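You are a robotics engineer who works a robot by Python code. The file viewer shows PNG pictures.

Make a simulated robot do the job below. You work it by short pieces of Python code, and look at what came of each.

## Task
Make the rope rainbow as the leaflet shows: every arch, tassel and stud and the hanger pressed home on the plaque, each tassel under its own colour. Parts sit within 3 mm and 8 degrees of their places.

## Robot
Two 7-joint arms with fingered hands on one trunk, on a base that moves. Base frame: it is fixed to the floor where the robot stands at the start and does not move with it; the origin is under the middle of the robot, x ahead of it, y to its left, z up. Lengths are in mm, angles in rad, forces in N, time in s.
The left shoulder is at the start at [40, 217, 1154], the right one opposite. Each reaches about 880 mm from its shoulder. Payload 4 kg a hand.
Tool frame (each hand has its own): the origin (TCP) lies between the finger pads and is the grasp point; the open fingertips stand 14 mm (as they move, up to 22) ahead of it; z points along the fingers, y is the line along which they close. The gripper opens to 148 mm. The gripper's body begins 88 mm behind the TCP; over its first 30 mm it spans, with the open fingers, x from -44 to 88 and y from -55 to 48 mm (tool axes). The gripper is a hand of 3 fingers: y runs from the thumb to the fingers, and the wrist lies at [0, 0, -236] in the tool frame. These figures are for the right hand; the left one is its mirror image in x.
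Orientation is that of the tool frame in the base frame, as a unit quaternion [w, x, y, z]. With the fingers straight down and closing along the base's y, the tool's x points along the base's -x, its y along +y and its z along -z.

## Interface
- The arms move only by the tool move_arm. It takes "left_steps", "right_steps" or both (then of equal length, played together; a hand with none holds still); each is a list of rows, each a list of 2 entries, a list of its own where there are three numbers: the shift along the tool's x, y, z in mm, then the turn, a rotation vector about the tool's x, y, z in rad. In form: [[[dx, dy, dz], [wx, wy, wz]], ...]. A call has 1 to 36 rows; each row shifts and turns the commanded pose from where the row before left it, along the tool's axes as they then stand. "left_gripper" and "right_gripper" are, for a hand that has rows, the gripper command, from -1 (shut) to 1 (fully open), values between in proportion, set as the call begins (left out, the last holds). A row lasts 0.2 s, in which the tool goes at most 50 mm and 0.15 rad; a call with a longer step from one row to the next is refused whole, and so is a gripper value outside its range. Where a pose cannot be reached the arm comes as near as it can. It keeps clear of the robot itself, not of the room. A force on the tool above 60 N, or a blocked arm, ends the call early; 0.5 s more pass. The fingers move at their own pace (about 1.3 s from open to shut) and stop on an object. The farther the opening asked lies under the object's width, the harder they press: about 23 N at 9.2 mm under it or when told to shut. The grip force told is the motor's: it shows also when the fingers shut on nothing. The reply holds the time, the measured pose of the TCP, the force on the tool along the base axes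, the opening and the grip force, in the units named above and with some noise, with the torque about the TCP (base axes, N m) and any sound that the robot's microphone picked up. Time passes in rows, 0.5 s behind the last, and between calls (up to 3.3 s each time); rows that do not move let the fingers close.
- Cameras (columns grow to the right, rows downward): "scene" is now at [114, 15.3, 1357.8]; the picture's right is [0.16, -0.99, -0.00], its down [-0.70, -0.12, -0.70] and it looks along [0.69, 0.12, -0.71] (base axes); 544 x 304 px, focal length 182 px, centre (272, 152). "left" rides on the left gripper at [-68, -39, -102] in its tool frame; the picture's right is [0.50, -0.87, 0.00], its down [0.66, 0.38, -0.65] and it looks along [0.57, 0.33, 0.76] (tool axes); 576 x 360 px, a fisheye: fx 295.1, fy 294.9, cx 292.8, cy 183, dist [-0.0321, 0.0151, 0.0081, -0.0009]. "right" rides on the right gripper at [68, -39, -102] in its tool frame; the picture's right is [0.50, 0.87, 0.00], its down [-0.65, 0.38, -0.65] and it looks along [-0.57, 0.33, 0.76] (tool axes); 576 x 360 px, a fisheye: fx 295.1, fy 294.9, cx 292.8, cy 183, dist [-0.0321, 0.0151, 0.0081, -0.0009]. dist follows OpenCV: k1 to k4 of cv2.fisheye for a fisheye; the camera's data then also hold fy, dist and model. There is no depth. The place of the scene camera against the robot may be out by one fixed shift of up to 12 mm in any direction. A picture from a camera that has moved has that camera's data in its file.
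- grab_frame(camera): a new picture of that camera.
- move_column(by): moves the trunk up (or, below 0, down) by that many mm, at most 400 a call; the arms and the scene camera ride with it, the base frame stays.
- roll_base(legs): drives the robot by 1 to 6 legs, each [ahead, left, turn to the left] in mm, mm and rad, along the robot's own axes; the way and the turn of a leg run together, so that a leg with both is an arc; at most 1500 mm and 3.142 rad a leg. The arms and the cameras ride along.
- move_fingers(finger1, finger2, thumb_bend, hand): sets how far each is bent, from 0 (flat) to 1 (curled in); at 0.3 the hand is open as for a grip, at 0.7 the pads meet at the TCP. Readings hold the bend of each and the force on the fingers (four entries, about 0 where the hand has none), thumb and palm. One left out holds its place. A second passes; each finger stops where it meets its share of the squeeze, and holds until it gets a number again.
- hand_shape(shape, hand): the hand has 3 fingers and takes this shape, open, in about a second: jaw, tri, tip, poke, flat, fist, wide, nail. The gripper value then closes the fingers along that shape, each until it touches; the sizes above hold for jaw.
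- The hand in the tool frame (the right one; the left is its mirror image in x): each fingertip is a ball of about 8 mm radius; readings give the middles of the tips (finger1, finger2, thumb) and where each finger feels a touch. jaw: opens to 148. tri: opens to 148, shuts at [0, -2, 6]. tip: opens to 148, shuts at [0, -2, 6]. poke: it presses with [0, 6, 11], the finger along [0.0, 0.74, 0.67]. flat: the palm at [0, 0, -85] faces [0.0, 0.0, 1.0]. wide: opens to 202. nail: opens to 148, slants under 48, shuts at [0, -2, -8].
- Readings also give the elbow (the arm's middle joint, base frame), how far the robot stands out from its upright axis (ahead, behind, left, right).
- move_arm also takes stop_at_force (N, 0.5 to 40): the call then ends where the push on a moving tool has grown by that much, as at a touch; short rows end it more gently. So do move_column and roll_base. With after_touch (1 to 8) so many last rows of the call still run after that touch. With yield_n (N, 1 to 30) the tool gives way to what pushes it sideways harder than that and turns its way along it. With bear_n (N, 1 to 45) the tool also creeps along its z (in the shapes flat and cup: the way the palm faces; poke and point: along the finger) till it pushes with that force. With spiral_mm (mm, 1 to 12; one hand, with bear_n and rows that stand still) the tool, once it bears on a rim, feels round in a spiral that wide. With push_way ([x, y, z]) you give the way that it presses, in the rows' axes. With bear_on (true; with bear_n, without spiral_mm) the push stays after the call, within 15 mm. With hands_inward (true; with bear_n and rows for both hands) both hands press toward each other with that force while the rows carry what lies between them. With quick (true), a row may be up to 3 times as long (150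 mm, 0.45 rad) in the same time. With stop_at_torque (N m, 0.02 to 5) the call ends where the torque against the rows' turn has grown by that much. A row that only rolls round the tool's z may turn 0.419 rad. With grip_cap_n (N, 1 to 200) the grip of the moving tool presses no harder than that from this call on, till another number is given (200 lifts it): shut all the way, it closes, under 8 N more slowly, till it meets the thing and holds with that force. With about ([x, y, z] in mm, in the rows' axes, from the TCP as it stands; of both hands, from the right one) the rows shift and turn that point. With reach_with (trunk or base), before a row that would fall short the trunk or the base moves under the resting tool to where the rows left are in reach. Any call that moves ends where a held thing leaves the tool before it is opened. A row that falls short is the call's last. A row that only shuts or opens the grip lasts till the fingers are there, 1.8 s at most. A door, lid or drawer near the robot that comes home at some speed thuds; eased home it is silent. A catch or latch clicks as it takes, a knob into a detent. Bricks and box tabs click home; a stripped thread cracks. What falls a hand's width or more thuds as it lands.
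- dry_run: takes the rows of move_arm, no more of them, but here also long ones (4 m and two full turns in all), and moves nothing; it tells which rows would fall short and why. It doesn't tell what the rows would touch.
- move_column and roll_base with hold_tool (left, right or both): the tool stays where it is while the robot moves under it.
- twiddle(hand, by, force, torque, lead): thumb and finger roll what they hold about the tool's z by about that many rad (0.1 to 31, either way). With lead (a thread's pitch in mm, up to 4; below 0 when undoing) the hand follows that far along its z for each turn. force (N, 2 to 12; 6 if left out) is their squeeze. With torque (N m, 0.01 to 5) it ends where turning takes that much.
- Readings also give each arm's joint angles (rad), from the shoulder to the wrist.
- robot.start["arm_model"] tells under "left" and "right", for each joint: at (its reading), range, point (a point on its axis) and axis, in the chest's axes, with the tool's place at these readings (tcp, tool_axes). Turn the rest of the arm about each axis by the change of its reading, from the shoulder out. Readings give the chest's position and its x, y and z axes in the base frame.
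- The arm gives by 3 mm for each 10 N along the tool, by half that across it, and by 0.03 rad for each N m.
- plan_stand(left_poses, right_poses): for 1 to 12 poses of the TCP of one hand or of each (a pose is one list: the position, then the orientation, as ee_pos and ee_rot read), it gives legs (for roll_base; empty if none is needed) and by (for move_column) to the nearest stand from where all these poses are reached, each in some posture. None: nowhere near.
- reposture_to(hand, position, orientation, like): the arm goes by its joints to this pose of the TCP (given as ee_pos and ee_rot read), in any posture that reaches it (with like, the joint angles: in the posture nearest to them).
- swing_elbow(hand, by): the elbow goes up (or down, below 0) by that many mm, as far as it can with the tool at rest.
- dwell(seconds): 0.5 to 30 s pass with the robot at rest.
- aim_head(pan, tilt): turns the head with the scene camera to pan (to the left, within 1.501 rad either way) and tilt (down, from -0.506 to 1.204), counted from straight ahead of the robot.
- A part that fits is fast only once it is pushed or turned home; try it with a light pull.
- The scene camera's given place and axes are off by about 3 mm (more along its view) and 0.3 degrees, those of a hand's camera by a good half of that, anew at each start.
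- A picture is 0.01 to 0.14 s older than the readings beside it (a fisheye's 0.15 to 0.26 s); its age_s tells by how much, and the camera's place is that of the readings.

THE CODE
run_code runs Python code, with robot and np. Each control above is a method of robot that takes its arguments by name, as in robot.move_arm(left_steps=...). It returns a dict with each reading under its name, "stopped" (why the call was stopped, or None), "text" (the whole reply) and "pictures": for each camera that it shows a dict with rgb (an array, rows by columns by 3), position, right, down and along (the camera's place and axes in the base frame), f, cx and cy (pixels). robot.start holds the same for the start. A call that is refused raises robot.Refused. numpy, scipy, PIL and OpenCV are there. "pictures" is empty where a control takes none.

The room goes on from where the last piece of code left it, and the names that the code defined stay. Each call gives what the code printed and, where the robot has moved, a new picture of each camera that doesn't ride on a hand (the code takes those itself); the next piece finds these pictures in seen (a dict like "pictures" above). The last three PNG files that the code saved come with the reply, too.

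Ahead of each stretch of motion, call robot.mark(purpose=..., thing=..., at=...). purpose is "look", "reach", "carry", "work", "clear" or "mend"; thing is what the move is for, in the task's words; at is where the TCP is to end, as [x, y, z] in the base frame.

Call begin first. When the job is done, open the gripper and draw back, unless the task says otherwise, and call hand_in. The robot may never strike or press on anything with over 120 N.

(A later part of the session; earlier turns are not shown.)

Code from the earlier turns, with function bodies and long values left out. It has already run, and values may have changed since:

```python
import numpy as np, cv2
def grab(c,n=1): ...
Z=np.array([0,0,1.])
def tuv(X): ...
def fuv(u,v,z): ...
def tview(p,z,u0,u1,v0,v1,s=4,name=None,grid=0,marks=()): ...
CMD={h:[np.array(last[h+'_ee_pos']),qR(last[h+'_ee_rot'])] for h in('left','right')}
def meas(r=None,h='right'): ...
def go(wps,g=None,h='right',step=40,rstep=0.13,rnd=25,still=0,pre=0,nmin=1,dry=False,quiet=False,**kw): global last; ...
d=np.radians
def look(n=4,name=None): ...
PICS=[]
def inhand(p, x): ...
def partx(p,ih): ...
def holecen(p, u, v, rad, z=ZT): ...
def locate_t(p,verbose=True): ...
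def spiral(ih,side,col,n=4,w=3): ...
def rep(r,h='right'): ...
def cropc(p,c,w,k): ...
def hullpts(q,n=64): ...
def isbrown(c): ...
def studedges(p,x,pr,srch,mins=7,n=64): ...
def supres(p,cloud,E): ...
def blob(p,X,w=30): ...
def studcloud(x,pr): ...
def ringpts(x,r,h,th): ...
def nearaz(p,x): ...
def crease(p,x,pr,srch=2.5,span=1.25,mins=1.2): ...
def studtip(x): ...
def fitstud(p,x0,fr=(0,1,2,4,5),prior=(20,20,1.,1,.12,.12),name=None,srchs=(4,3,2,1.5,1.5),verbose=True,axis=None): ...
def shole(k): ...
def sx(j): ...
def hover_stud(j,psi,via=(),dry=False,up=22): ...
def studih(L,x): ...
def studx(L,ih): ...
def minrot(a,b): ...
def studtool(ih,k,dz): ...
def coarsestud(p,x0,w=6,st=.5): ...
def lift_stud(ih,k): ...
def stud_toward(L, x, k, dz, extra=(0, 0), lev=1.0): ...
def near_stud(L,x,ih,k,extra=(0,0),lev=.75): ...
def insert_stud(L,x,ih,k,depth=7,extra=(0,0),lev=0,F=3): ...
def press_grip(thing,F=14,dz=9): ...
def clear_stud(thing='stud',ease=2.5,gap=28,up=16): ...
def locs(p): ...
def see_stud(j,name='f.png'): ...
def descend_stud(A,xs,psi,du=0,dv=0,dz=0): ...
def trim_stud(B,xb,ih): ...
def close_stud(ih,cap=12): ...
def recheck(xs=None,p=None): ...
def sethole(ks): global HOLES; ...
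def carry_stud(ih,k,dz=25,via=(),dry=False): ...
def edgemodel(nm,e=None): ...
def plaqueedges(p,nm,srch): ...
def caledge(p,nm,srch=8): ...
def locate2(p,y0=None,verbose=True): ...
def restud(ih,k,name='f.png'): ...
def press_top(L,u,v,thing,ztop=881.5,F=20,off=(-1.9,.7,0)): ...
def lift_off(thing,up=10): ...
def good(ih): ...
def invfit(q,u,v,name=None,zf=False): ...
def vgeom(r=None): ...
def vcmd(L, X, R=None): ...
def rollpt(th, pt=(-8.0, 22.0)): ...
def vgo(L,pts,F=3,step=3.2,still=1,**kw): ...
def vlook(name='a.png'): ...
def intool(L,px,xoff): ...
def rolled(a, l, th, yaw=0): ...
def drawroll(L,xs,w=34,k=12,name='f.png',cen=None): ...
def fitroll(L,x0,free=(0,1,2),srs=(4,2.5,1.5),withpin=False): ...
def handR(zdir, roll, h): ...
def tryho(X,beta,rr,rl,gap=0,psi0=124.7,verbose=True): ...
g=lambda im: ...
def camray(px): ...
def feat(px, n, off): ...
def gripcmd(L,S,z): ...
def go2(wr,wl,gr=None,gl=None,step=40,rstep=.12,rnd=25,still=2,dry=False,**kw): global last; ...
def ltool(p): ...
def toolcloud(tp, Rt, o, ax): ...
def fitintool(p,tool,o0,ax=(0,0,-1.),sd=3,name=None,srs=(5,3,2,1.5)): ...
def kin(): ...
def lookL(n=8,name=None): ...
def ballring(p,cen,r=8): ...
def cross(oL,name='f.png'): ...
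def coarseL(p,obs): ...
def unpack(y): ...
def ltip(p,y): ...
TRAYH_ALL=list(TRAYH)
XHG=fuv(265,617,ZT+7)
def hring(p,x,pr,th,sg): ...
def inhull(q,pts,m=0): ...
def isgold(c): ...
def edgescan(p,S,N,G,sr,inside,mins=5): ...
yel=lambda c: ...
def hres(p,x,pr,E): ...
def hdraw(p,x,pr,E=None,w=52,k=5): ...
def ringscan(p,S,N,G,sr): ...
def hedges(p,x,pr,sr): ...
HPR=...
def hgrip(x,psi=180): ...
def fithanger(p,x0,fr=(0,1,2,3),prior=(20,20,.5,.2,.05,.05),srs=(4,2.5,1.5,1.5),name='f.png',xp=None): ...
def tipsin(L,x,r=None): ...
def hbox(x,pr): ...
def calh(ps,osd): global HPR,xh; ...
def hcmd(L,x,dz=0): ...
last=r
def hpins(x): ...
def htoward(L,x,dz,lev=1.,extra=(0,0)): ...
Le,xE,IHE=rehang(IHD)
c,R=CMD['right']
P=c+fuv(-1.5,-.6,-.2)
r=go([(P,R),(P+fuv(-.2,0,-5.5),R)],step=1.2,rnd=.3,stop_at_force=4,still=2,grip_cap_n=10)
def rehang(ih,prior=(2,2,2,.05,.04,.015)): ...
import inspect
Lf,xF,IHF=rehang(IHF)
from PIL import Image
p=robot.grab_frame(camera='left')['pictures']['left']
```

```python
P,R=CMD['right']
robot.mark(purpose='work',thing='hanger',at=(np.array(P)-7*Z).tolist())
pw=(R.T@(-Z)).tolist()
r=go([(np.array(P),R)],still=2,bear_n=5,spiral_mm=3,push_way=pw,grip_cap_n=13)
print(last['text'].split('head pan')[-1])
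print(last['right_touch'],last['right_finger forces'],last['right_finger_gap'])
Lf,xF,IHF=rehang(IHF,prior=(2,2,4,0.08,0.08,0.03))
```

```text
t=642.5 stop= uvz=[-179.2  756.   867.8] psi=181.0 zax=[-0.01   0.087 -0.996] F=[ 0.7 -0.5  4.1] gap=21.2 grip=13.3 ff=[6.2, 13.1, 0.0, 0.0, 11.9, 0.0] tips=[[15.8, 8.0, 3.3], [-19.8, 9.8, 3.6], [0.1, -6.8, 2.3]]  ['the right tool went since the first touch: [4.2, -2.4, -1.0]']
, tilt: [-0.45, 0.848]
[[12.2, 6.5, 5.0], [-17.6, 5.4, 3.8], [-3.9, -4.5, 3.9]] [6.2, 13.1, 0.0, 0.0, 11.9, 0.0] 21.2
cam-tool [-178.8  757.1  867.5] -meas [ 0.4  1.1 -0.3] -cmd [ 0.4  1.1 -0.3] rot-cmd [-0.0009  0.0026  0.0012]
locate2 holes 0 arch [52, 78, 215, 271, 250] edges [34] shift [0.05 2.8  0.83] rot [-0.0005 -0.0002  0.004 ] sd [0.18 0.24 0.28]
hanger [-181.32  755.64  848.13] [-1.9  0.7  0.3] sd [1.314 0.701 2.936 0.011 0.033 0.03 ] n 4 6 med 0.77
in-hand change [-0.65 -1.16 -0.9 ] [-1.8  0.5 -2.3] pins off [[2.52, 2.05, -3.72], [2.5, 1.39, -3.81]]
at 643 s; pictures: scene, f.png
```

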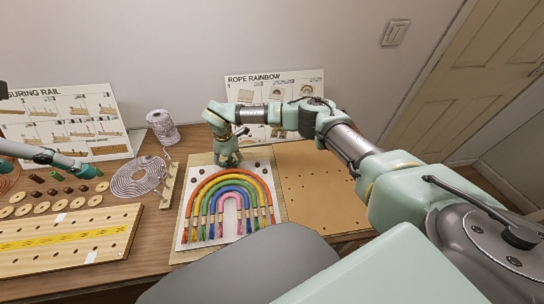

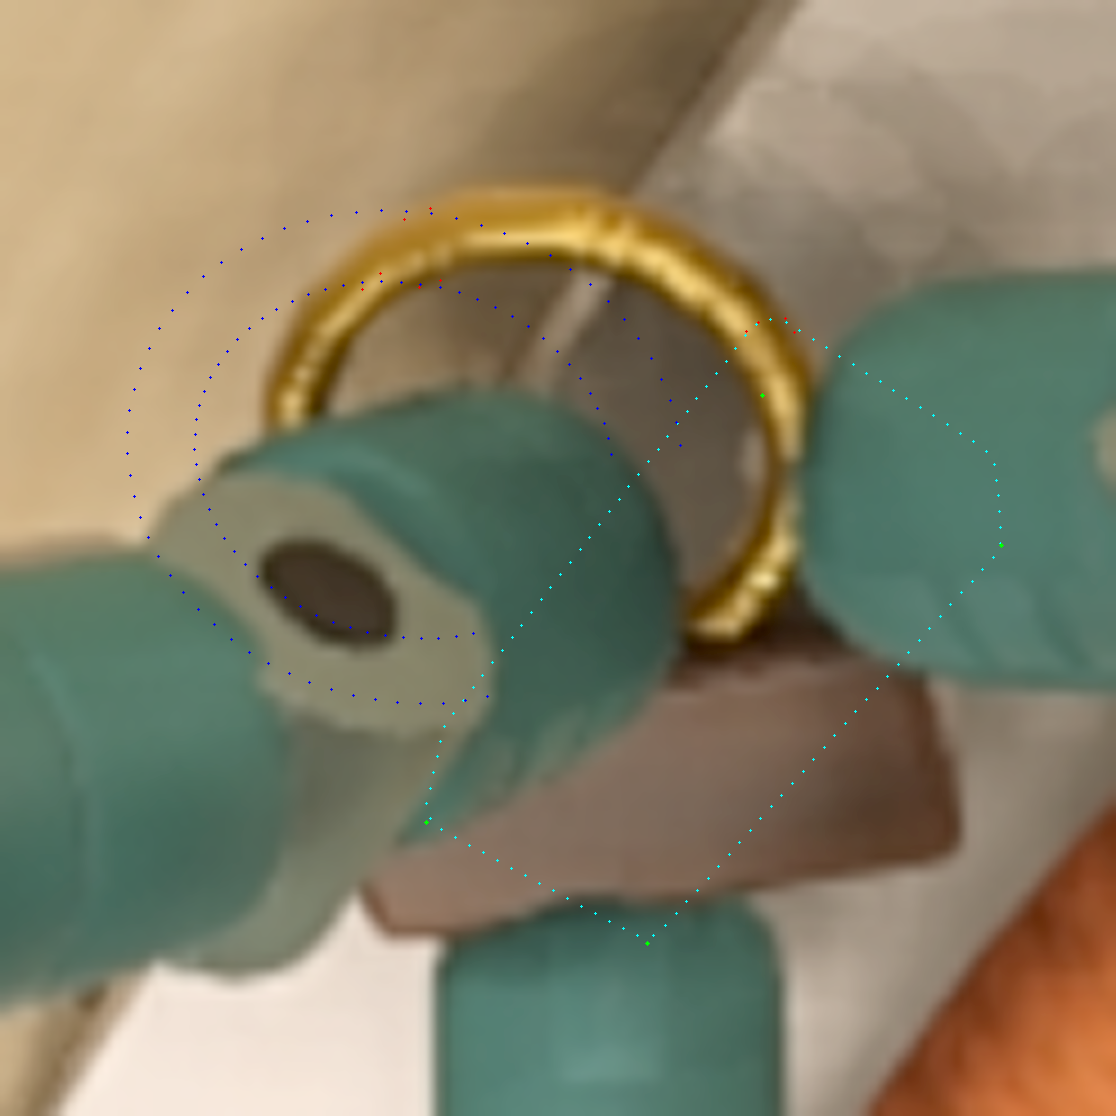

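```python
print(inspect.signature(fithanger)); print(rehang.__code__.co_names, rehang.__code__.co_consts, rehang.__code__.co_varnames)
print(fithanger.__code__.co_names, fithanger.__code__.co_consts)
print(HPR)
print(last['text'])
p=look(8)
Image.fromarray(np.clip(p['rgb'],0,255).astype(np.uint8)).resize((1152,720),Image.BICUBIC).save('r.png')
print(type(Lf), Lf.keys() if hasattr(Lf,'keys') else '')
```

```text
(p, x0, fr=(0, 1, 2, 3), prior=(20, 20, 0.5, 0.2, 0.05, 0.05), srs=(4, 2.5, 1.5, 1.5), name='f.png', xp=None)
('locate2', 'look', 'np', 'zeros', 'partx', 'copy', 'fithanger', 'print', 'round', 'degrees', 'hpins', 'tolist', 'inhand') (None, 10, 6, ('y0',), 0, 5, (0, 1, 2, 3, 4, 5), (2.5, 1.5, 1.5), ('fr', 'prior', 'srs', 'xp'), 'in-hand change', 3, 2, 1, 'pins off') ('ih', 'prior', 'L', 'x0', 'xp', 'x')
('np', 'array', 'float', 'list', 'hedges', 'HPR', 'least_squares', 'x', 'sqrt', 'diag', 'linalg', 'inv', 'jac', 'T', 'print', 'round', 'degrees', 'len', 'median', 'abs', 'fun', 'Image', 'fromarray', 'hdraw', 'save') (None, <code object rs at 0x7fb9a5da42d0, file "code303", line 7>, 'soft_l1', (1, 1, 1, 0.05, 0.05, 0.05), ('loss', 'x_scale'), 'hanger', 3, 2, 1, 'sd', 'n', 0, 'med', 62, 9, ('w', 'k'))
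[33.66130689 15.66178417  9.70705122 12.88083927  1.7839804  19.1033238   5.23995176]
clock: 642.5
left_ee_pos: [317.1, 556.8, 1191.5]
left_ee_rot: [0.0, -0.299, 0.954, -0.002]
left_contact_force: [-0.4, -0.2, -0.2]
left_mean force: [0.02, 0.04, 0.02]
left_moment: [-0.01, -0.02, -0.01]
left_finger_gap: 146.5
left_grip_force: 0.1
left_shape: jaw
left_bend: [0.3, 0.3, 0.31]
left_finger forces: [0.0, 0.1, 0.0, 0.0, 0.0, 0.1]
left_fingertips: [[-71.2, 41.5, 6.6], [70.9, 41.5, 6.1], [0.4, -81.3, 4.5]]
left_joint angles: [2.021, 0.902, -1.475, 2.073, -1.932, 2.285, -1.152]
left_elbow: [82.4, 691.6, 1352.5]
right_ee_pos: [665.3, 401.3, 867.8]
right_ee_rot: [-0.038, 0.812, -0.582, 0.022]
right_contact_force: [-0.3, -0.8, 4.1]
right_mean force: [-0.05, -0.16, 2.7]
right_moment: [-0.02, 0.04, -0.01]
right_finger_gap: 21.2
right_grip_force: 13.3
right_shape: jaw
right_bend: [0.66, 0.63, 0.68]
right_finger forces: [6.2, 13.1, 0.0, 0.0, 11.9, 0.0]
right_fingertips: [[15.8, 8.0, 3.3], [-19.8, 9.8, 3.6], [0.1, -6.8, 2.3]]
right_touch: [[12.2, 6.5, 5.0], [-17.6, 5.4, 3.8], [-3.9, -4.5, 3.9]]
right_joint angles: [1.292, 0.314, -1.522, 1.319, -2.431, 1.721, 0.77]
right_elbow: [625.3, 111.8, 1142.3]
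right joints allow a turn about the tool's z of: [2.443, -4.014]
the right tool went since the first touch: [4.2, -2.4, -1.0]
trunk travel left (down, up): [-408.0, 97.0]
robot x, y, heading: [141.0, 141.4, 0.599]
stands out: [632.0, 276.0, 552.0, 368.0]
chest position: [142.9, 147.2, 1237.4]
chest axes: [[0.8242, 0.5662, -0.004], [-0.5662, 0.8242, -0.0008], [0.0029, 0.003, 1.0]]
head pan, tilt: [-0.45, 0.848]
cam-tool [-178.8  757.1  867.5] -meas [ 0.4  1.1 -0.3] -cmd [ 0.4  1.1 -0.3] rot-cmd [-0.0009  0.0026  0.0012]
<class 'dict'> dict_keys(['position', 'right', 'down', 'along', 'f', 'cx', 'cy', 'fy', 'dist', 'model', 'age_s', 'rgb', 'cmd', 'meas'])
at 643 s; pictures: r.png
```

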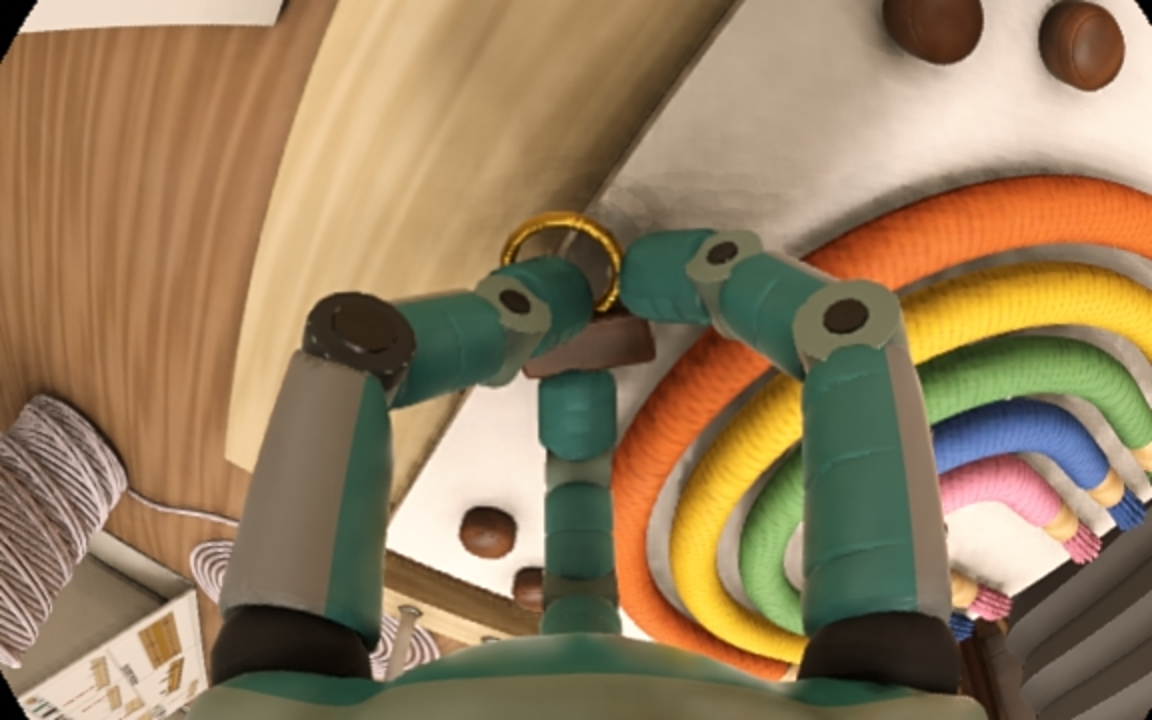

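```python
L=locate2(look(10),y0=np.zeros(6))
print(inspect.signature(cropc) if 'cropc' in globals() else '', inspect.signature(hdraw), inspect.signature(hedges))
names=[n for n in globals() if callable(globals()[n]) and getattr(globals()[n],'__module__',None) in (None,'__main__','builtins') and hasattr(globals()[n],'__code__')]
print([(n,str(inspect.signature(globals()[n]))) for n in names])
```

```text
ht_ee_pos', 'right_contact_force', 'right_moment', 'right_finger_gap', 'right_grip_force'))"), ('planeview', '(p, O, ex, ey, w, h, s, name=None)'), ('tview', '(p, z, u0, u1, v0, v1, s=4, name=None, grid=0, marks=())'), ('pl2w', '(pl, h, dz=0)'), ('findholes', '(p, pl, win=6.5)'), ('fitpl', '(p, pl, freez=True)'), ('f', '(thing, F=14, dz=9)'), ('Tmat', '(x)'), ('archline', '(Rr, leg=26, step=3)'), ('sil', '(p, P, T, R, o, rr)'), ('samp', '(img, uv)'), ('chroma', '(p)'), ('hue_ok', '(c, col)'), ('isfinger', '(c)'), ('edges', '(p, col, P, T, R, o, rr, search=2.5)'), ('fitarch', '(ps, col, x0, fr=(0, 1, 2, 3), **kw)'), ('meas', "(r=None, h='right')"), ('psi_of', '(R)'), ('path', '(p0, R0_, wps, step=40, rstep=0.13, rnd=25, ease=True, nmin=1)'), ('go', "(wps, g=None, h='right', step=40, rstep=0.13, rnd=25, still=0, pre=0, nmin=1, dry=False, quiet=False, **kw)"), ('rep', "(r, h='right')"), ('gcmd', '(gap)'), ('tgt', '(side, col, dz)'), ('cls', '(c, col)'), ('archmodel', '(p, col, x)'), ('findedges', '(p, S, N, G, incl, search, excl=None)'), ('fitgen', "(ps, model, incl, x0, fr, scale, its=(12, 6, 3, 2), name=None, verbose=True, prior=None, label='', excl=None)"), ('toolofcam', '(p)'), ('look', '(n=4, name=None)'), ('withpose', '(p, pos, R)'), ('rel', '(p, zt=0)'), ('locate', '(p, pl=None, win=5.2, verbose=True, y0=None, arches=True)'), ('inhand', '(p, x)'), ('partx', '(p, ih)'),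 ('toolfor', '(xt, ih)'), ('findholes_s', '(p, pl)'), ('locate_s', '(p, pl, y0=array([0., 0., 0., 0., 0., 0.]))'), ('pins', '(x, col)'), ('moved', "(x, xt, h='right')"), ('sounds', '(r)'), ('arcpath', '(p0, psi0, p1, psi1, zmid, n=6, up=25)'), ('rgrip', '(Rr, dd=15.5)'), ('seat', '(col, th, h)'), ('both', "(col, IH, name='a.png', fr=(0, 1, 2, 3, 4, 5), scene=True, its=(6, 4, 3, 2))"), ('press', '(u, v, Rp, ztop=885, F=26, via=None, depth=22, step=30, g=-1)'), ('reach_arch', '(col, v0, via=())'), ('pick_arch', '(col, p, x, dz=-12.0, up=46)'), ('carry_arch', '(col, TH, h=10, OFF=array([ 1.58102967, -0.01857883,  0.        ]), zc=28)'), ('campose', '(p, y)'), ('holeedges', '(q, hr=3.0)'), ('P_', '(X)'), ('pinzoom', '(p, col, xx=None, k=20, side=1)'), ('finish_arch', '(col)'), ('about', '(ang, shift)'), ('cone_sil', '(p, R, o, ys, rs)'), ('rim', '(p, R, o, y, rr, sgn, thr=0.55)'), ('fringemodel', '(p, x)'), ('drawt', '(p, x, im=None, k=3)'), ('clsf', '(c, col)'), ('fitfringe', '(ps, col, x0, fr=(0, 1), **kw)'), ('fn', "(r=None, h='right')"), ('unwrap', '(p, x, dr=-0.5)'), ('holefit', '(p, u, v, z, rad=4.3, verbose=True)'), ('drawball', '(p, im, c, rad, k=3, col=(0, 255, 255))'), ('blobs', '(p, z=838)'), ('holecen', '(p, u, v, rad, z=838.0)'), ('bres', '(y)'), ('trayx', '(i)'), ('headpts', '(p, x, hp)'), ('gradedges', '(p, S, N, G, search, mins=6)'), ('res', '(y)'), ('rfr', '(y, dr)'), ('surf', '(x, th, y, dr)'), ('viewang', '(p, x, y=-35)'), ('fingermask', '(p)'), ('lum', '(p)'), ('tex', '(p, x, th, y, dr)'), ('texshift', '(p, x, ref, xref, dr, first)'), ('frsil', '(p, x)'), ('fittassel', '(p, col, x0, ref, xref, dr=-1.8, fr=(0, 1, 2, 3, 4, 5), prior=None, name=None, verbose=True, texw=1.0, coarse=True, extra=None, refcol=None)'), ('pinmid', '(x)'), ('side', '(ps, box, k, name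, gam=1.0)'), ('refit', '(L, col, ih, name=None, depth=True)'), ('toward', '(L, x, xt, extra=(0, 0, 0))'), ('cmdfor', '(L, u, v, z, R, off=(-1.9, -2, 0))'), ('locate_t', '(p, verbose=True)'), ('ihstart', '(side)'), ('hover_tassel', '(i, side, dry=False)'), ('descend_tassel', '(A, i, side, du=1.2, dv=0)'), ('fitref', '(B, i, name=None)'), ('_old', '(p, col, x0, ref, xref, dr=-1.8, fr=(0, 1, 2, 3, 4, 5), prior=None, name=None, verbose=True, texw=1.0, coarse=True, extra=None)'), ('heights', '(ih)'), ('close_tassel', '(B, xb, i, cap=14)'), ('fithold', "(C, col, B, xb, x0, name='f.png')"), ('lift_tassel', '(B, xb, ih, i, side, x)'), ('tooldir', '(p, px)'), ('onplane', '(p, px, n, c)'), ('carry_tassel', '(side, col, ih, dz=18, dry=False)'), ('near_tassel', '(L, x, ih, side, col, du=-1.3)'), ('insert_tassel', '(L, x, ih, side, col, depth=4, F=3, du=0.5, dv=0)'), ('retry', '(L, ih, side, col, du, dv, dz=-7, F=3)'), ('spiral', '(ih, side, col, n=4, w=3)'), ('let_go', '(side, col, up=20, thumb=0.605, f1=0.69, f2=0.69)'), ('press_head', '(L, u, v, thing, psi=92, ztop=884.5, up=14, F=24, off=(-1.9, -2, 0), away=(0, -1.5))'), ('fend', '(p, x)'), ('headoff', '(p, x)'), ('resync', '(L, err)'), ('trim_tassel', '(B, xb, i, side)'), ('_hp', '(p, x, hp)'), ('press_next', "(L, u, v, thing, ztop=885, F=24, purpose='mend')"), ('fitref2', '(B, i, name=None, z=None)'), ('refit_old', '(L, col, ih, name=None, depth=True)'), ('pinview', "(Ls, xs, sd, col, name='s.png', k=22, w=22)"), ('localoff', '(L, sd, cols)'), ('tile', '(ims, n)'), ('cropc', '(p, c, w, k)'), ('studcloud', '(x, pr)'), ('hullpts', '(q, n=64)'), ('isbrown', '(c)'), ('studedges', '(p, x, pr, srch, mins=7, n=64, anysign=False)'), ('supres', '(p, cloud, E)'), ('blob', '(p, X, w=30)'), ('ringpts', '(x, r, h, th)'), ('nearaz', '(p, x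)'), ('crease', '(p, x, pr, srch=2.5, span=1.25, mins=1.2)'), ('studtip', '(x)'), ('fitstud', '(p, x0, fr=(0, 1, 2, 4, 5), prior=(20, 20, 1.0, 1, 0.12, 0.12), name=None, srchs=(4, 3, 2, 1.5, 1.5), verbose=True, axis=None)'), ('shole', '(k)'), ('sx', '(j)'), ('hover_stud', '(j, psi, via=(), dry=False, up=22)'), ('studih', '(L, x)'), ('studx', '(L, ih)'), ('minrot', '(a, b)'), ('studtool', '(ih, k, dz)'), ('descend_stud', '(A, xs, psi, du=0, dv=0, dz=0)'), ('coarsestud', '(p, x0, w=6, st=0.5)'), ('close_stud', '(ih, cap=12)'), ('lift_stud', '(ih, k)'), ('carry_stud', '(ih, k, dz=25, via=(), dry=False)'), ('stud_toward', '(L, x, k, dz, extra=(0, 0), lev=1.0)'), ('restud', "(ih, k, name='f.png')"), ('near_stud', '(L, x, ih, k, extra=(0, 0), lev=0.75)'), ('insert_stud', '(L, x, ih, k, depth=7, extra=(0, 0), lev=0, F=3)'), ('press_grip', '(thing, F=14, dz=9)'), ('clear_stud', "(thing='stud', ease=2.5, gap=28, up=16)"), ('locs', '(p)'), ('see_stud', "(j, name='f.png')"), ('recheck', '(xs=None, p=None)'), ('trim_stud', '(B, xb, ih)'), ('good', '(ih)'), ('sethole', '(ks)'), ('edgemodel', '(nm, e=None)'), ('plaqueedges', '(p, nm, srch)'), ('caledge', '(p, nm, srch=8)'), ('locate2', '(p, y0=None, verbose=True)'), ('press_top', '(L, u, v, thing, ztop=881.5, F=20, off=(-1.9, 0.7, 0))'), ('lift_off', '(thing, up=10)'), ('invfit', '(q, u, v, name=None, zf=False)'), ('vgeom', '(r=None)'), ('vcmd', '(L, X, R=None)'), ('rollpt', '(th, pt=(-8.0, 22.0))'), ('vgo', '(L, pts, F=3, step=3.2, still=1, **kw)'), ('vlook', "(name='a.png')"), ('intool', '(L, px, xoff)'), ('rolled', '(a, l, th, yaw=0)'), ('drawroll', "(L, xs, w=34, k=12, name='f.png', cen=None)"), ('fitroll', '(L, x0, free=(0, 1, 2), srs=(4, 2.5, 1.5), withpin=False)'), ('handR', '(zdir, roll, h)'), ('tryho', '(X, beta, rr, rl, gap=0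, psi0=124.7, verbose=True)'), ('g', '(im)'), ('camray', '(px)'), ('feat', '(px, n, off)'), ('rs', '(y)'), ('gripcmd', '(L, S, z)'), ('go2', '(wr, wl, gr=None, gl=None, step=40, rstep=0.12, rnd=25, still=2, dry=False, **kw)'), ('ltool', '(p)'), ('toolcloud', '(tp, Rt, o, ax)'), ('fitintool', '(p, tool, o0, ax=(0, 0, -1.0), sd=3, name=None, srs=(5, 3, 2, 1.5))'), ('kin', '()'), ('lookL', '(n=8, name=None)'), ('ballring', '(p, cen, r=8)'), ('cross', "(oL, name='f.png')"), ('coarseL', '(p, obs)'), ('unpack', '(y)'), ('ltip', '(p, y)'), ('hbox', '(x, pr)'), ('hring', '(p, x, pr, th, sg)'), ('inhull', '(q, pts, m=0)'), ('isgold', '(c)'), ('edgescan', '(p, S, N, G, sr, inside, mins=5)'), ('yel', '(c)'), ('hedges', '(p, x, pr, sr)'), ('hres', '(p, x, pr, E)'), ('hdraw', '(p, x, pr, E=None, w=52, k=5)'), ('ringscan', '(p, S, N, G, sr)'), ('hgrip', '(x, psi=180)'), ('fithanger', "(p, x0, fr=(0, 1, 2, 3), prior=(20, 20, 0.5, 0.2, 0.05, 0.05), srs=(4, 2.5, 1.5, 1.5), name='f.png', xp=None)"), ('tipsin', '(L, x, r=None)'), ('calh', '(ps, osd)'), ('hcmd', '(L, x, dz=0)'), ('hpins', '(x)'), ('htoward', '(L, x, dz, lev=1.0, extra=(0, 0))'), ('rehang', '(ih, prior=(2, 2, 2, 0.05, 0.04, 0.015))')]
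at 643 s; pictures: none, as the robot has not moved
```

```python
print(projfun:=[n for n in ['proj','project','pix','topix'] if n in globals()])
x0=np.array([-184.,753.,850.,d(-40),0,0])
ims=[]
for yaw in (-42,42):
    x0[3]=d(yaw)
    im=hdraw(L,x0,HPR,w=62,k=6); ims.append(np.array(im))
Image.fromarray(np.hstack(ims)).save('f.png')
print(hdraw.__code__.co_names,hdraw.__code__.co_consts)
```

```text
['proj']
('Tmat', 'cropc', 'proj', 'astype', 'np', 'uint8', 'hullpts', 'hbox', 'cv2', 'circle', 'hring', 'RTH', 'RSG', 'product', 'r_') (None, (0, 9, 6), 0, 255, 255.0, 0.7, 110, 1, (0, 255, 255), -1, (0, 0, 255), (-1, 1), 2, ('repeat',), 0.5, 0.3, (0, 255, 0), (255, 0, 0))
at 643 s; pictures: f.png
```

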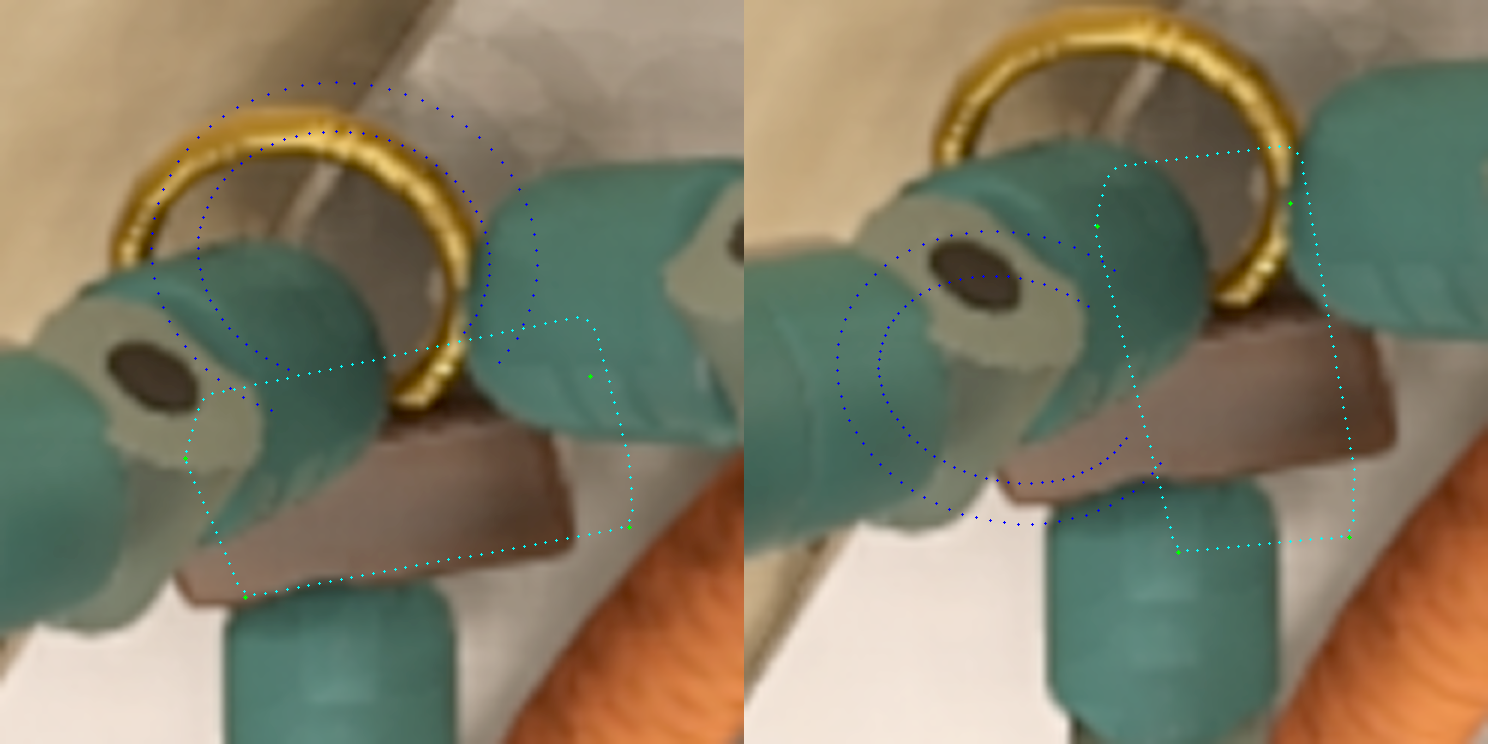

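```python
x0=np.array([-187.5,757.,850.,d(-43),0,0])
x=fithanger(L,x0,fr=(0,1,3),prior=(20,20,0.5,0.3,0.05,0.05),srs=(5,4,2.5,1.5))
x=fithanger(L,x,fr=(0,1,2,3,4,5),prior=(5,5,3,0.1,0.15,0.15),srs=(3,2,1.5,1.5))
print(hpins(x)); tipsin(L,x)
```

```text
hanger [-188.46  755.53  850.  ] [-45.   0.   0.] sd [0.042 0.051 0.003] n 31 67 med 0.69
hanger [-188.58  755.52  850.01] [-44.8  -0.4   0.9] sd [0.211 0.139 0.288 0.004 0.009 0.008] n 30 67 med 0.68
[[-1.96595965  8.58383358 -1.73105749]
 [-7.78159215 -5.51237082 -2.04845335]]
tips in the hanger frame [[19.6, 14.0, 8.5], [-3.8, -12.9, 7.9], [-1.8, 12.8, 10.6]] centre [ 3.44  7.56 18.34] yaw 226.1
at 643 s; pictures: f.png
```

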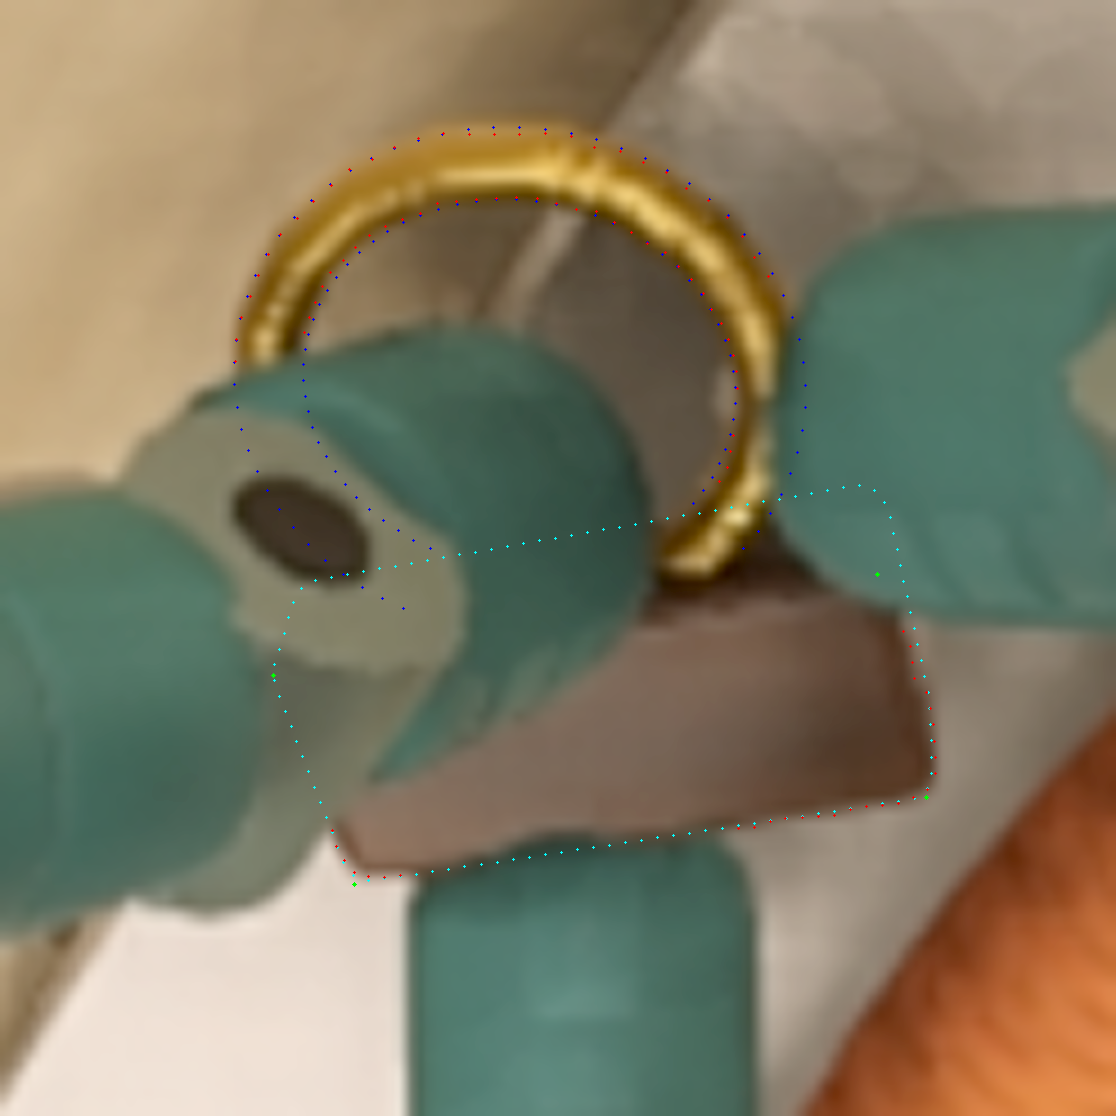

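```python
g_=globals()
ks=[k for k in g_ if not callable(g_[k]) and not k.startswith('_')]
out=[]
for k in ks[-110:]:
    v=g_[k]
    if isinstance(v,dict): s='dict'+('(pic)' if 'rgb' in v else str(list(v)[:5]))
    elif isinstance(v,np.ndarray): s=str(np.round(v,2).tolist()) if v.size<=8 else 'arr'+str(v.shape)
    elif isinstance(v,(int,float)): s=str(round(v,3))
    else: s=type(v).__name__+(str(len(v)) if hasattr(v,'__len__') else '')
    out.append(k+'='+s)
print('; '.join(out))
im=tview(L,840.6,-225,-145,720,790,s=12,name='t.png',marks=[(-193.87,754.04),(-173.87,754.04)])
```

```text
xs_=list4; E4=dict(pic); fc=arr(72, 3); tp_=arr(72, 3); pn=arr(144, 3); Rb=arr(3, 3); E5=dict(pic); ch=[144.8, 144.3, 1236.1]; ax=arr(3, 3); rr=-30; rl=-30; gap=-250; pl=[317.7, 559.4, 1212.1]; Rl_=arr(3, 3); RL=arr(3, 3); dz=110; pl0=dict(pic); a_=dict['right_steps', 'left_steps']; b_=arr(1080, 1728, 3); MIR=arr(3, 3); MRL=arr(3, 3); MCL=[-68.0, -39.0, -102.0]; nT=[1.0, 0.0, 0.0]; n2=[0.87, -0.5, 0.0]; F=list5; f_=[-69.44, 39.73, 13.33]; VOFFL=[0.17, 0.9, 1.33]; psi=120; tgt_=tuple3; RG=arr(3, 3); CH=[-1.9, 1.2, 0.0]; G0=dict(pic); G1=dict(pic); G2=dict(pic); AX=[0.54, -0.84, 0.0]; XH=[608.76, 105.75, 942.0]; RRh=arr(3, 3); RLh=arr(3, 3); cl=[550.0, 147.0, 883.9]; Rcl=arr(3, 3); WR=list3; WL=list2; HR=dict(pic); HL=dict(pic); SPD=[10.38, 10.85, 8.86, 8.92, 11.86, 14.93]; o_=[-0.41, 2.83, 12.86]; ax_=[0.0, -0.0, -1.0]; oL=[0.45, 1.38, 12.96]; IHL=[0.53, 1.17, 12.76]; TH1=[26.57, 568.08]; RLv=arr(3, 3); PLv=[553.38, 145.86, 873.33]; sr=1.5; th1=tuple2; W0=list3; ang=7; az=15; ax2=[0.54, -0.84, 0.0]; Rl2=arr(3, 3); P2=[660.56, 404.81, 868.14]; yL=[0.53, 2.76, -6.18, -0.0, 0.0, 0.0]; LL=dict(pic); Rl=arr(3, 3); tip=[549.77, 147.48, 834.23]; HRt=dict(pic); PP=list12; raw=list21; idx=list31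; p_=dict(pic); freeh=list4; H=arr(31, 2); Y=arr(21, 6); TRAYH_ALL=list31; IH4=tuple2; s_=list0; xE=[-184.11, 753.7, 849.37, -0.01, 0.03, 0.06]; XHG=[668.43, -64.15, 845.63]; v_=[24.75, -14.68, 160.87]; sel=list9; RTH=arr(114,); RSG=arr(114,); hp_=list8; HPR=[33.66, 15.66, 9.71, 12.88, 1.78, 19.1, 5.24]; offs=arr(8, 3); osd=[0.3, 0.3, 0.3, 0.3, 0.3, 0.3, 2.5, 2.5]; HC=[0.0, 1.8, 20.2]; WH=list4; xT=[-183.87, 754.04, 841.9, 0.0, 0.0, 0.0]; PT=[665.97, 404.18, 861.72]; RT=arr(3, 3); x_=[259.16, 615.12, 853.35, -0.12, -0.01, -0.01]; best=NoneType; pit=14; IHH=tuple2; Rh=arr(3, 3); cpx=[218, 83]; IHA=tuple2; IHB=tuple2; IHC=tuple2; IHD=tuple2; IHE=tuple2; r_=dict['stopped', 'text', 'clock', 'left_ee_pos', 'left_ee_rot']; sx_=10; xF=[-181.32, 755.64, 848.13, -0.03, 0.01, 0.0]; IHF=tuple2; dis=module; pw=list3; projfun=list1; yaw=42; g_=dict['robot', 'np', '__builtins__', 'seen', 'cv2']
at 643 s; pictures: t.png
```

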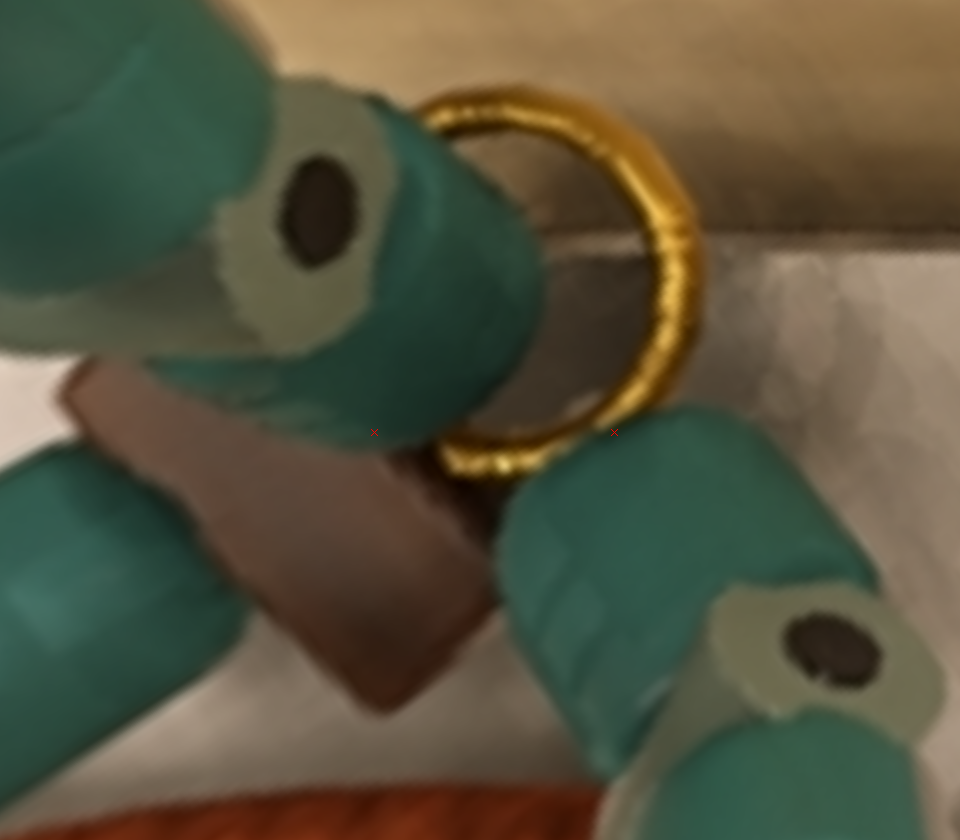

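```python
print(tuv(np.array(XHG)))
print([np.round(h,1).tolist() for h in TRAYH_ALL])
for k in ks:
    v=g_[k]
    if isinstance(v,dict) and 'rgb' in v:
        print(k,np.round(tuv(np.array(v['position'])),0),v['rgb'].shape[:2],end=' | ')
    if isinstance(v,(list,tuple)) and len(v) and isinstance(v[0],dict) and 'rgb' in v[0]:
        print('LIST',k,[np.round(tuv(np.array(w['position'])),0).tolist() for w in v if isinstance(w,dict)],end=' | ')
print()
for k in ks:
    v=g_[k]
    if isinstance(v,np.ndarray) and v.shape==(6,) and 230<v[0]<290: print(k,np.round(v,3))
```

```text
[-38.0, 465.0, 961.0], [430.0, 680.0, 990.0], [425.0, 678.0, 968.0], [426.0, 679.0, 967.0], [427.0, 679.0, 967.0], [426.0, 680.0, 984.0], [-254.0, 465.0, 990.0], [-273.0, 467.0, 985.0], [-275.0, 466.0, 982.0], [-276.0, 467.0, 978.0], [-277.0, 465.0, 980.0], [428.0, 675.0, 979.0], [426.0, 671.0, 956.0], [426.0, 675.0, 956.0], [426.0, 674.0, 957.0], [424.0, 672.0, 973.0], [-11.0, 460.0, 974.0], [-17.0, 462.0, 966.0], [-15.0, 460.0, 957.0], [-15.0, 460.0, 956.0], [427.0, 808.0, 988.0], [427.0, 808.0, 965.0], [428.0, 808.0, 965.0], [428.0, 807.0, 981.0], [-256.0, 454.0, 984.0], [-261.0, 448.0, 971.0], [-259.0, 449.0, 968.0], [-259.0, 450.0, 968.0], [-260.0, 450.0, 968.0], [-249.0, 471.0, 977.0], [429.0, 554.0, 978.0], [427.0, 553.0, 957.0], [426.0, 552.0, 956.0], [427.0, 551.0, 957.0], [427.0, 550.0, 971.0], [12.0, 462.0, 974.0], [16.0, 463.0, 968.0], [18.0, 463.0, 958.0], [19.0, 463.0, 957.0], [428.0, 759.0, 985.0], [427.0, 758.0, 968.0], [426.0, 759.0, 966.0], [426.0, 759.0, 966.0], [425.0, 761.0, 981.0], [-311.0, 460.0, 985.0], [-317.0, 463.0, 985.0], [-318.0, 462.0, 978.0], [-318.0, 461.0, 978.0], [-275.0, 472.0, 979.0], [101.0, 528.0, 979.0], [98.0, 532.0, 962.0], [96.0, 529.0, 961.0], [96.0, 529.0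, 961.0], [99.0, 529.0, 977.0], [-272.0, 635.0, 989.0], [-266.0, 630.0, 974.0], [-268.0, 631.0, 964.0], [-267.0, 630.0, 960.0], [-267.0, 630.0, 973.0], [108.0, 594.0, 982.0], [103.0, 594.0, 959.0], [105.0, 593.0, 961.0], [-222.0, 697.0, 990.0], [-223.0, 694.0, 976.0], [-225.0, 694.0, 968.0], [-223.0, 695.0, 982.0], [160.0, 601.0, 978.0], [158.0, 602.0, 962.0], [158.0, 602.0, 962.0], [29.0, 694.0, 986.0], [26.0, 692.0, 981.0], [25.0, 690.0, 969.0], [28.0, 689.0, 986.0], [375.0, 567.0, 980.0], [376.0, 570.0, 961.0], [216.0, 637.0, 1014.0], [216.0, 637.0, 1014.0], [216.0, 637.0, 1014.0], [260.0, 675.0, 994.0], [260.0, 676.0, 972.0], [263.0, 654.0, 980.0], [261.0, 674.0, 973.0], [262.0, 658.0, 975.0], [262.0, 658.0, 975.0], [263.0, 648.0, 979.0], [263.0, 648.0, 979.0], [264.0, 626.0, 976.0], [263.0, 653.0, 985.0], [246.0, 632.0, 974.0], [247.0, 633.0, 961.0], [247.0, 633.0, 961.0], [201.0, 576.0, 901.0], [201.0, 576.0, 901.0], [201.0, 576.0, 901.0], [201.0, 576.0, 901.0], [234.0, 584.0, 900.0], [290.0, 602.0, 1006.0], [96.0, 531.0, 979.0], [99.0, 530.0, 960.0], [99.0, 530.0, 960.0], [-6.0, 698.0, 988.0], [-7.0, 694.0, 975.0], [-5.0, 694.0, 966.0], [-4.0, 695.0, 962.0], [-3.0, 694.0, 983.0], [332.0, 656.0, 975.0], [331.0, 655.0, 976.0], [331.0, 652.0, 966.0], [330.0, 652.0, 960.0], [331.0, 656.0, 965.0], [331.0, 656.0, 965.0], [331.0, 652.0, 962.0], [330.0, 649.0, 971.0], [335.0, 649.0, 965.0], [335.0, 651.0, 960.0], [334.0, 651.0, 960.0], [334.0, 650.0, 977.0], [-115.0, 797.0, 985.0], [-113.0, 784.0, 978.0], [-115.0, 785.0, 979.0], [-115.0, 785.0, 974.0], [-115.0, 785.0, 975.0], [-115.0, 785.0, 975.0], [-115.0, 786.0, 972.0], [-115.0, 786.0, 972.0], [-110.0, 788.0, 972.0], [-110.0, 788.0, 972.0], [-110.0, 788.0, 972.0]] | R3 [230. 679. 968.] (360, 576) | R4 [228. 679. 960.]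 (360, 576) | S2 [ -87.  287. 1353.] (304, 544) | R5 [232. 678. 960.] (360, 576) | R6 [ 231.  678. 1007.] (360, 576) | S3 [ -87.  287. 1353.] (304, 544) | R7 [-119.  582.  982.] (360, 576) | q [ 289.  601. 1006.] (360, 576) | S4 [ -89.  287. 1357.] (304, 544) | sq [ -89.  290. 1348.] (304, 544) | R8 [-114.  577.  974.] (360, 576) | R9 [-114.  577.  974.] (360, 576) | R10 [-116.  580.  964.] (360, 576) | R11 [-93. 520. 989.] (360, 576) | R12 [-91. 522. 982.] (360, 576) | R13 [-150.  521.  980.] (360, 576) | R14 [-151.  520.  979.] (360, 576) | R15 [-150.  522. 1045.] (360, 576) | LIST qs [[-91.0, 522.0, 990.0], [-90.0, 523.0, 982.0], [-150.0, 523.0, 981.0], [-150.0, 523.0, 980.0], [-149.0, 523.0, 1045.0]] | R16 [ 92. 499. 996.] (360, 576) | R17 [ 96. 498. 961.] (360, 576) | R18 [ 96. 498. 961.] (360, 576) | R19 [  95.  499. 1000.] (360, 576) | q_ [-255.  638.  977.] (360, 576) | T0 [425. 575. 994.] (360, 576) | T0b [425. 575. 994.] (360, 576) | S [ -87.  288. 1437.] (304, 544) | Ta [423. 573. 962.] (360, 576) | Tb [423. 576. 964.] (360, 576) | L [-110.  791.  973.] (360, 576) | Tc [423. 572. 962.] (360, 576) | Td [424. 574. 992.] (360, 576) | Te [415. 553. 992.] (360, 576) | Tf [399. 592. 978.] (360, 576) | Tg [414. 576. 985.] (360, 576) | Tg2 [414. 576. 985.] (360, 576) | B [334. 650. 965.] (360, 576) | Th [414. 577. 972.] (360, 576) | Ti [415. 583. 966.] (360, 576) | Tj [421. 582. 966.] (360, 576) | Tk [400. 563. 960.] (360, 576) | Tl [422. 566. 976.] (360, 576) | Tm [420. 580. 975.] (360, 576) | Tn [421. 585. 974.] (360, 576) | To [431. 576. 981.] (360, 576) | Tp [431. 579. 961.] (360, 576) | Tq [431. 577. 960.] (360, 576) | Tr [432. 577. 973.] (360, 576) | LIST PS [[425.0, 575.0, 994.0], [423.0, 573.0, 962.0], [424.0, 574.0, 992.0], [415.0, 553.0, 992.0], [399.0, 592.0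, 978.0], [414.0, 576.0, 985.0], [400.0, 563.0, 960.0], [420.0, 580.0, 975.0], [421.0, 585.0, 974.0], [431.0, 576.0, 981.0], [431.0, 579.0, 961.0], [431.0, 577.0, 960.0], [432.0, 577.0, 973.0]] | LIST REF [[423.0, 572.0, 962.0]] | Ua [-117.  464.  987.] (360, 576) | La [-115.  800.  985.] (360, 576) | Ub [-118.  465.  978.] (360, 576) | Lb [-112.  788.  979.] (360, 576) | Uc [-118.  463.  970.] (360, 576) | Lc [-114.  788.  979.] (360, 576) | Ud [-118.  463.  988.] (360, 576) | Ld [-114.  788.  974.] (360, 576) | Ue [-114.  470.  979.] (360, 576) | A1 [433. 715. 989.] (360, 576) | LIST REFS [[423.0, 572.0, 962.0]] | B1 [427. 715. 968.] (360, 576) | C1 [427. 715. 969.] (360, 576) | C1b [427. 715. 969.] (360, 576) | D1 [427. 715. 984.] (360, 576) | LC_left [-219.  458.  972.] (360, 576) | Le [-113.  788.  973.] (360, 576) | Lf [-110.  791.  973.] (360, 576) | LUe [-112.  472.  980.] (360, 576) | A2 [331. 656. 976.] (360, 576) | B2 [334. 650. 961.] (360, 576) | C2 [333. 651. 975.] (360, 576) | D2 [429. 626. 973.] (360, 576) | C [333. 650. 960.] (360, 576) | D [263. 653. 980.] (360, 576) | LIST HREF [[-312.0, 461.0, 985.0]] | pr0 [ 281.  291. 1170.] (360, 576) | L2_ [ 218.  636. 1015.] (360, 576) | B0 [260. 675. 994.] (360, 576) | C0 [260. 676. 972.] (360, 576) | l [-420.  549. 1314.] (360, 576) | E0 [261. 672. 974.] (360, 576) | E1 [262. 658. 976.] (360, 576) | E2 [262. 658. 976.] (360, 576) | E3 [261. 648. 978.] (360, 576) | E4 [263. 625. 977.] (360, 576) | E5 [262. 651. 985.] (360, 576) | pl0 [-420.  550. 1314.] (360, 576) | G0 [245. 631. 973.] (360, 576) | G1 [245. 630. 962.] (360, 576) | G2 [245. 630. 960.] (360, 576) | HR [ 290.  602. 1006.] (360, 576) | HL [ 41. 643. 988.] (360, 576) | LL [ 40. 644. 982.] (360, 576) | HRt [ 289.  601. 1006.] (360, 576) | LIST PP [[216.0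, 634.0, 1015.0], [260.0, 673.0, 996.0], [259.0, 675.0, 974.0], [263.0, 653.0, 980.0], [261.0, 672.0, 974.0], [262.0, 658.0, 976.0], [261.0, 648.0, 978.0], [263.0, 625.0, 977.0], [262.0, 651.0, 985.0], [245.0, 631.0, 973.0], [245.0, 630.0, 962.0], [289.0, 601.0, 1006.0]] | LIST raw [[25.0, 690.0, 969.0], [28.0, 689.0, 986.0], [375.0, 567.0, 980.0], [376.0, 570.0, 961.0], [216.0, 637.0, 1014.0], [216.0, 637.0, 1014.0], [216.0, 637.0, 1014.0], [260.0, 675.0, 994.0], [260.0, 676.0, 972.0], [263.0, 654.0, 980.0], [261.0, 674.0, 973.0], [262.0, 658.0, 975.0], [262.0, 658.0, 975.0], [263.0, 648.0, 979.0], [263.0, 648.0, 979.0], [264.0, 626.0, 976.0], [263.0, 653.0, 985.0], [246.0, 632.0, 974.0], [247.0, 633.0, 961.0], [247.0, 633.0, 961.0], [290.0, 602.0, 1006.0]] | p_ [ 290.  602. 1006.] (360, 576) | LIST hp_ [[289.0, 601.0, 1006.0], [426.0, 554.0, 957.0], [377.0, 566.0, 980.0], [376.0, 569.0, 962.0], [429.0, 807.0, 989.0], [426.0, 673.0, 957.0], [98.0, 728.0, 994.0], [93.0, 732.0, 962.0]] | 
xb [259.368 615.07  838.453  -0.112   0.      0.   ]
xb2 [259.322 615.04  838.459  -0.107   0.      0.   ]
xa [261.065 614.868 838.975   0.014   0.      0.   ]
xc [259.611 614.061 839.243  -0.117  -0.055   0.011]
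xh [260.887 614.795 838.631   0.009   0.      0.   ]
xc2 [259.157 615.116 853.349  -0.116  -0.05   -0.019]
x_ [259.157 615.116 853.349  -0.116  -0.014  -0.005]
at 643 s; pictures: none, as the robot has not moved
```

```python
print([np.round(h,1).tolist() for h in TRAYH_ALL if 200<h[0]<320 and 570<h[1]<660])
for k in ks:
    v=g_[k]
    if isinstance(v,list) and len(v)>100 and isinstance(v[0],dict) and 'rgb' in v[0]: print(k,len(v)); ALLN=k
ALLP=g_[ALLN]
ims=[]
for i in range(len(ALLP)-24,len(ALLP)-11):
    q=ALLP[i]
    print(i,np.round(tuv(np.array(q['position']))))
def tv(q,z,u0,u1,v0,v1,s,marks=()):
    tview(q,z,u0,u1,v0,v1,s=s,name='tmp.png',marks=marks)
    return np.array(Image.open('tmp.png').convert('RGB'))
ims=[tv(ALLP[i],838,230,290,590,650,7,marks=[(251,615),(271,615)]) for i in (len(ALLP)-23,len(ALLP)-16,len(ALLP)-12)]
import os; os.remove('tmp.png')
Image.fromarray(np.hstack(ims)).save('t.png')
```

```text
[]
PICS 251
227 [ -3. 694. 983.]
228 [332. 656. 975.]
229 [331. 655. 976.]
230 [331. 652. 966.]
231 [330. 652. 960.]
232 [331. 656. 965.]
233 [331. 656. 965.]
234 [331. 652. 962.]
235 [330. 649. 971.]
236 [335. 649. 965.]
237 [335. 651. 960.]
238 [334. 651. 960.]
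239 [334. 650. 977.]
at 643 s; pictures: t.png
```

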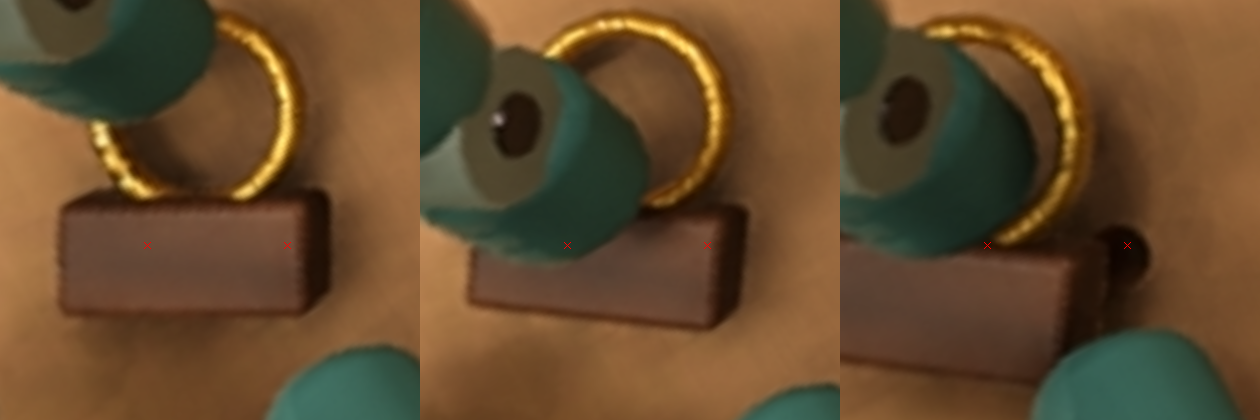

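```python
print([np.round(h,1).tolist() for h in TRAYH_ALL])
Q1=locate_t(PICS[228]); Q2=locate_t(PICS[239]); Q3=locate_t(PICS[235])
ims=[tv(q,838,230,290,590,650,8,marks=[(251,615),(271,615)]) for q in (Q1,Q2,Q3)]
os.remove('tmp.png')
Image.fromarray(np.hstack(ims)).save('t.png')
xq=fithanger(Q1,np.array([260.9,614.8,838.6,0,0,0]),fr=(0,1,2,3),name=None)
print(holecen(Q2,271,614,4.0))
```

```text
[[295.0, 663.0], [242.9, 663.0], [190.7, 663.1], [130.5, 663.3], [78.2, 663.3], [269.4, 458.0], [217.3, 458.1], [105.3, 458.3], [53.1, 458.4], [344.2, 542.8], [358.2, 542.8], [344.2, 462.8], [358.2, 462.8], [344.2, 582.8], [358.2, 582.8], [344.2, 702.8], [358.2, 702.8], [344.2, 822.8], [358.2, 822.8], [344.2, 662.8], [358.2, 662.8], [344.2, 622.8], [358.2, 622.8], [344.2, 782.8], [358.2, 782.8], [344.2, 502.8], [358.2, 502.8], [26.6, 568.1], [26.9, 613.2], [78.6, 615.2], [295.1, 567.8]]
tray holes 13 shift [ 0.12 -0.49  1.21] sd [0.12 0.1  0.13] rms px 0.07
tray holes 15 shift [-0.34  0.73 -2.34] sd [0.11 0.1  0.11] rms px 0.07
tray holes 12 shift [-0.64  0.28  0.77] sd [0.11 0.11 0.1 ] rms px 0.06
hanger [261.05 614.87 838.97] [0.7 0.  0. ] sd [0.093 0.065 0.189 0.002] n 71 63 med 0.54
None
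at 643 s; pictures: t.png
```

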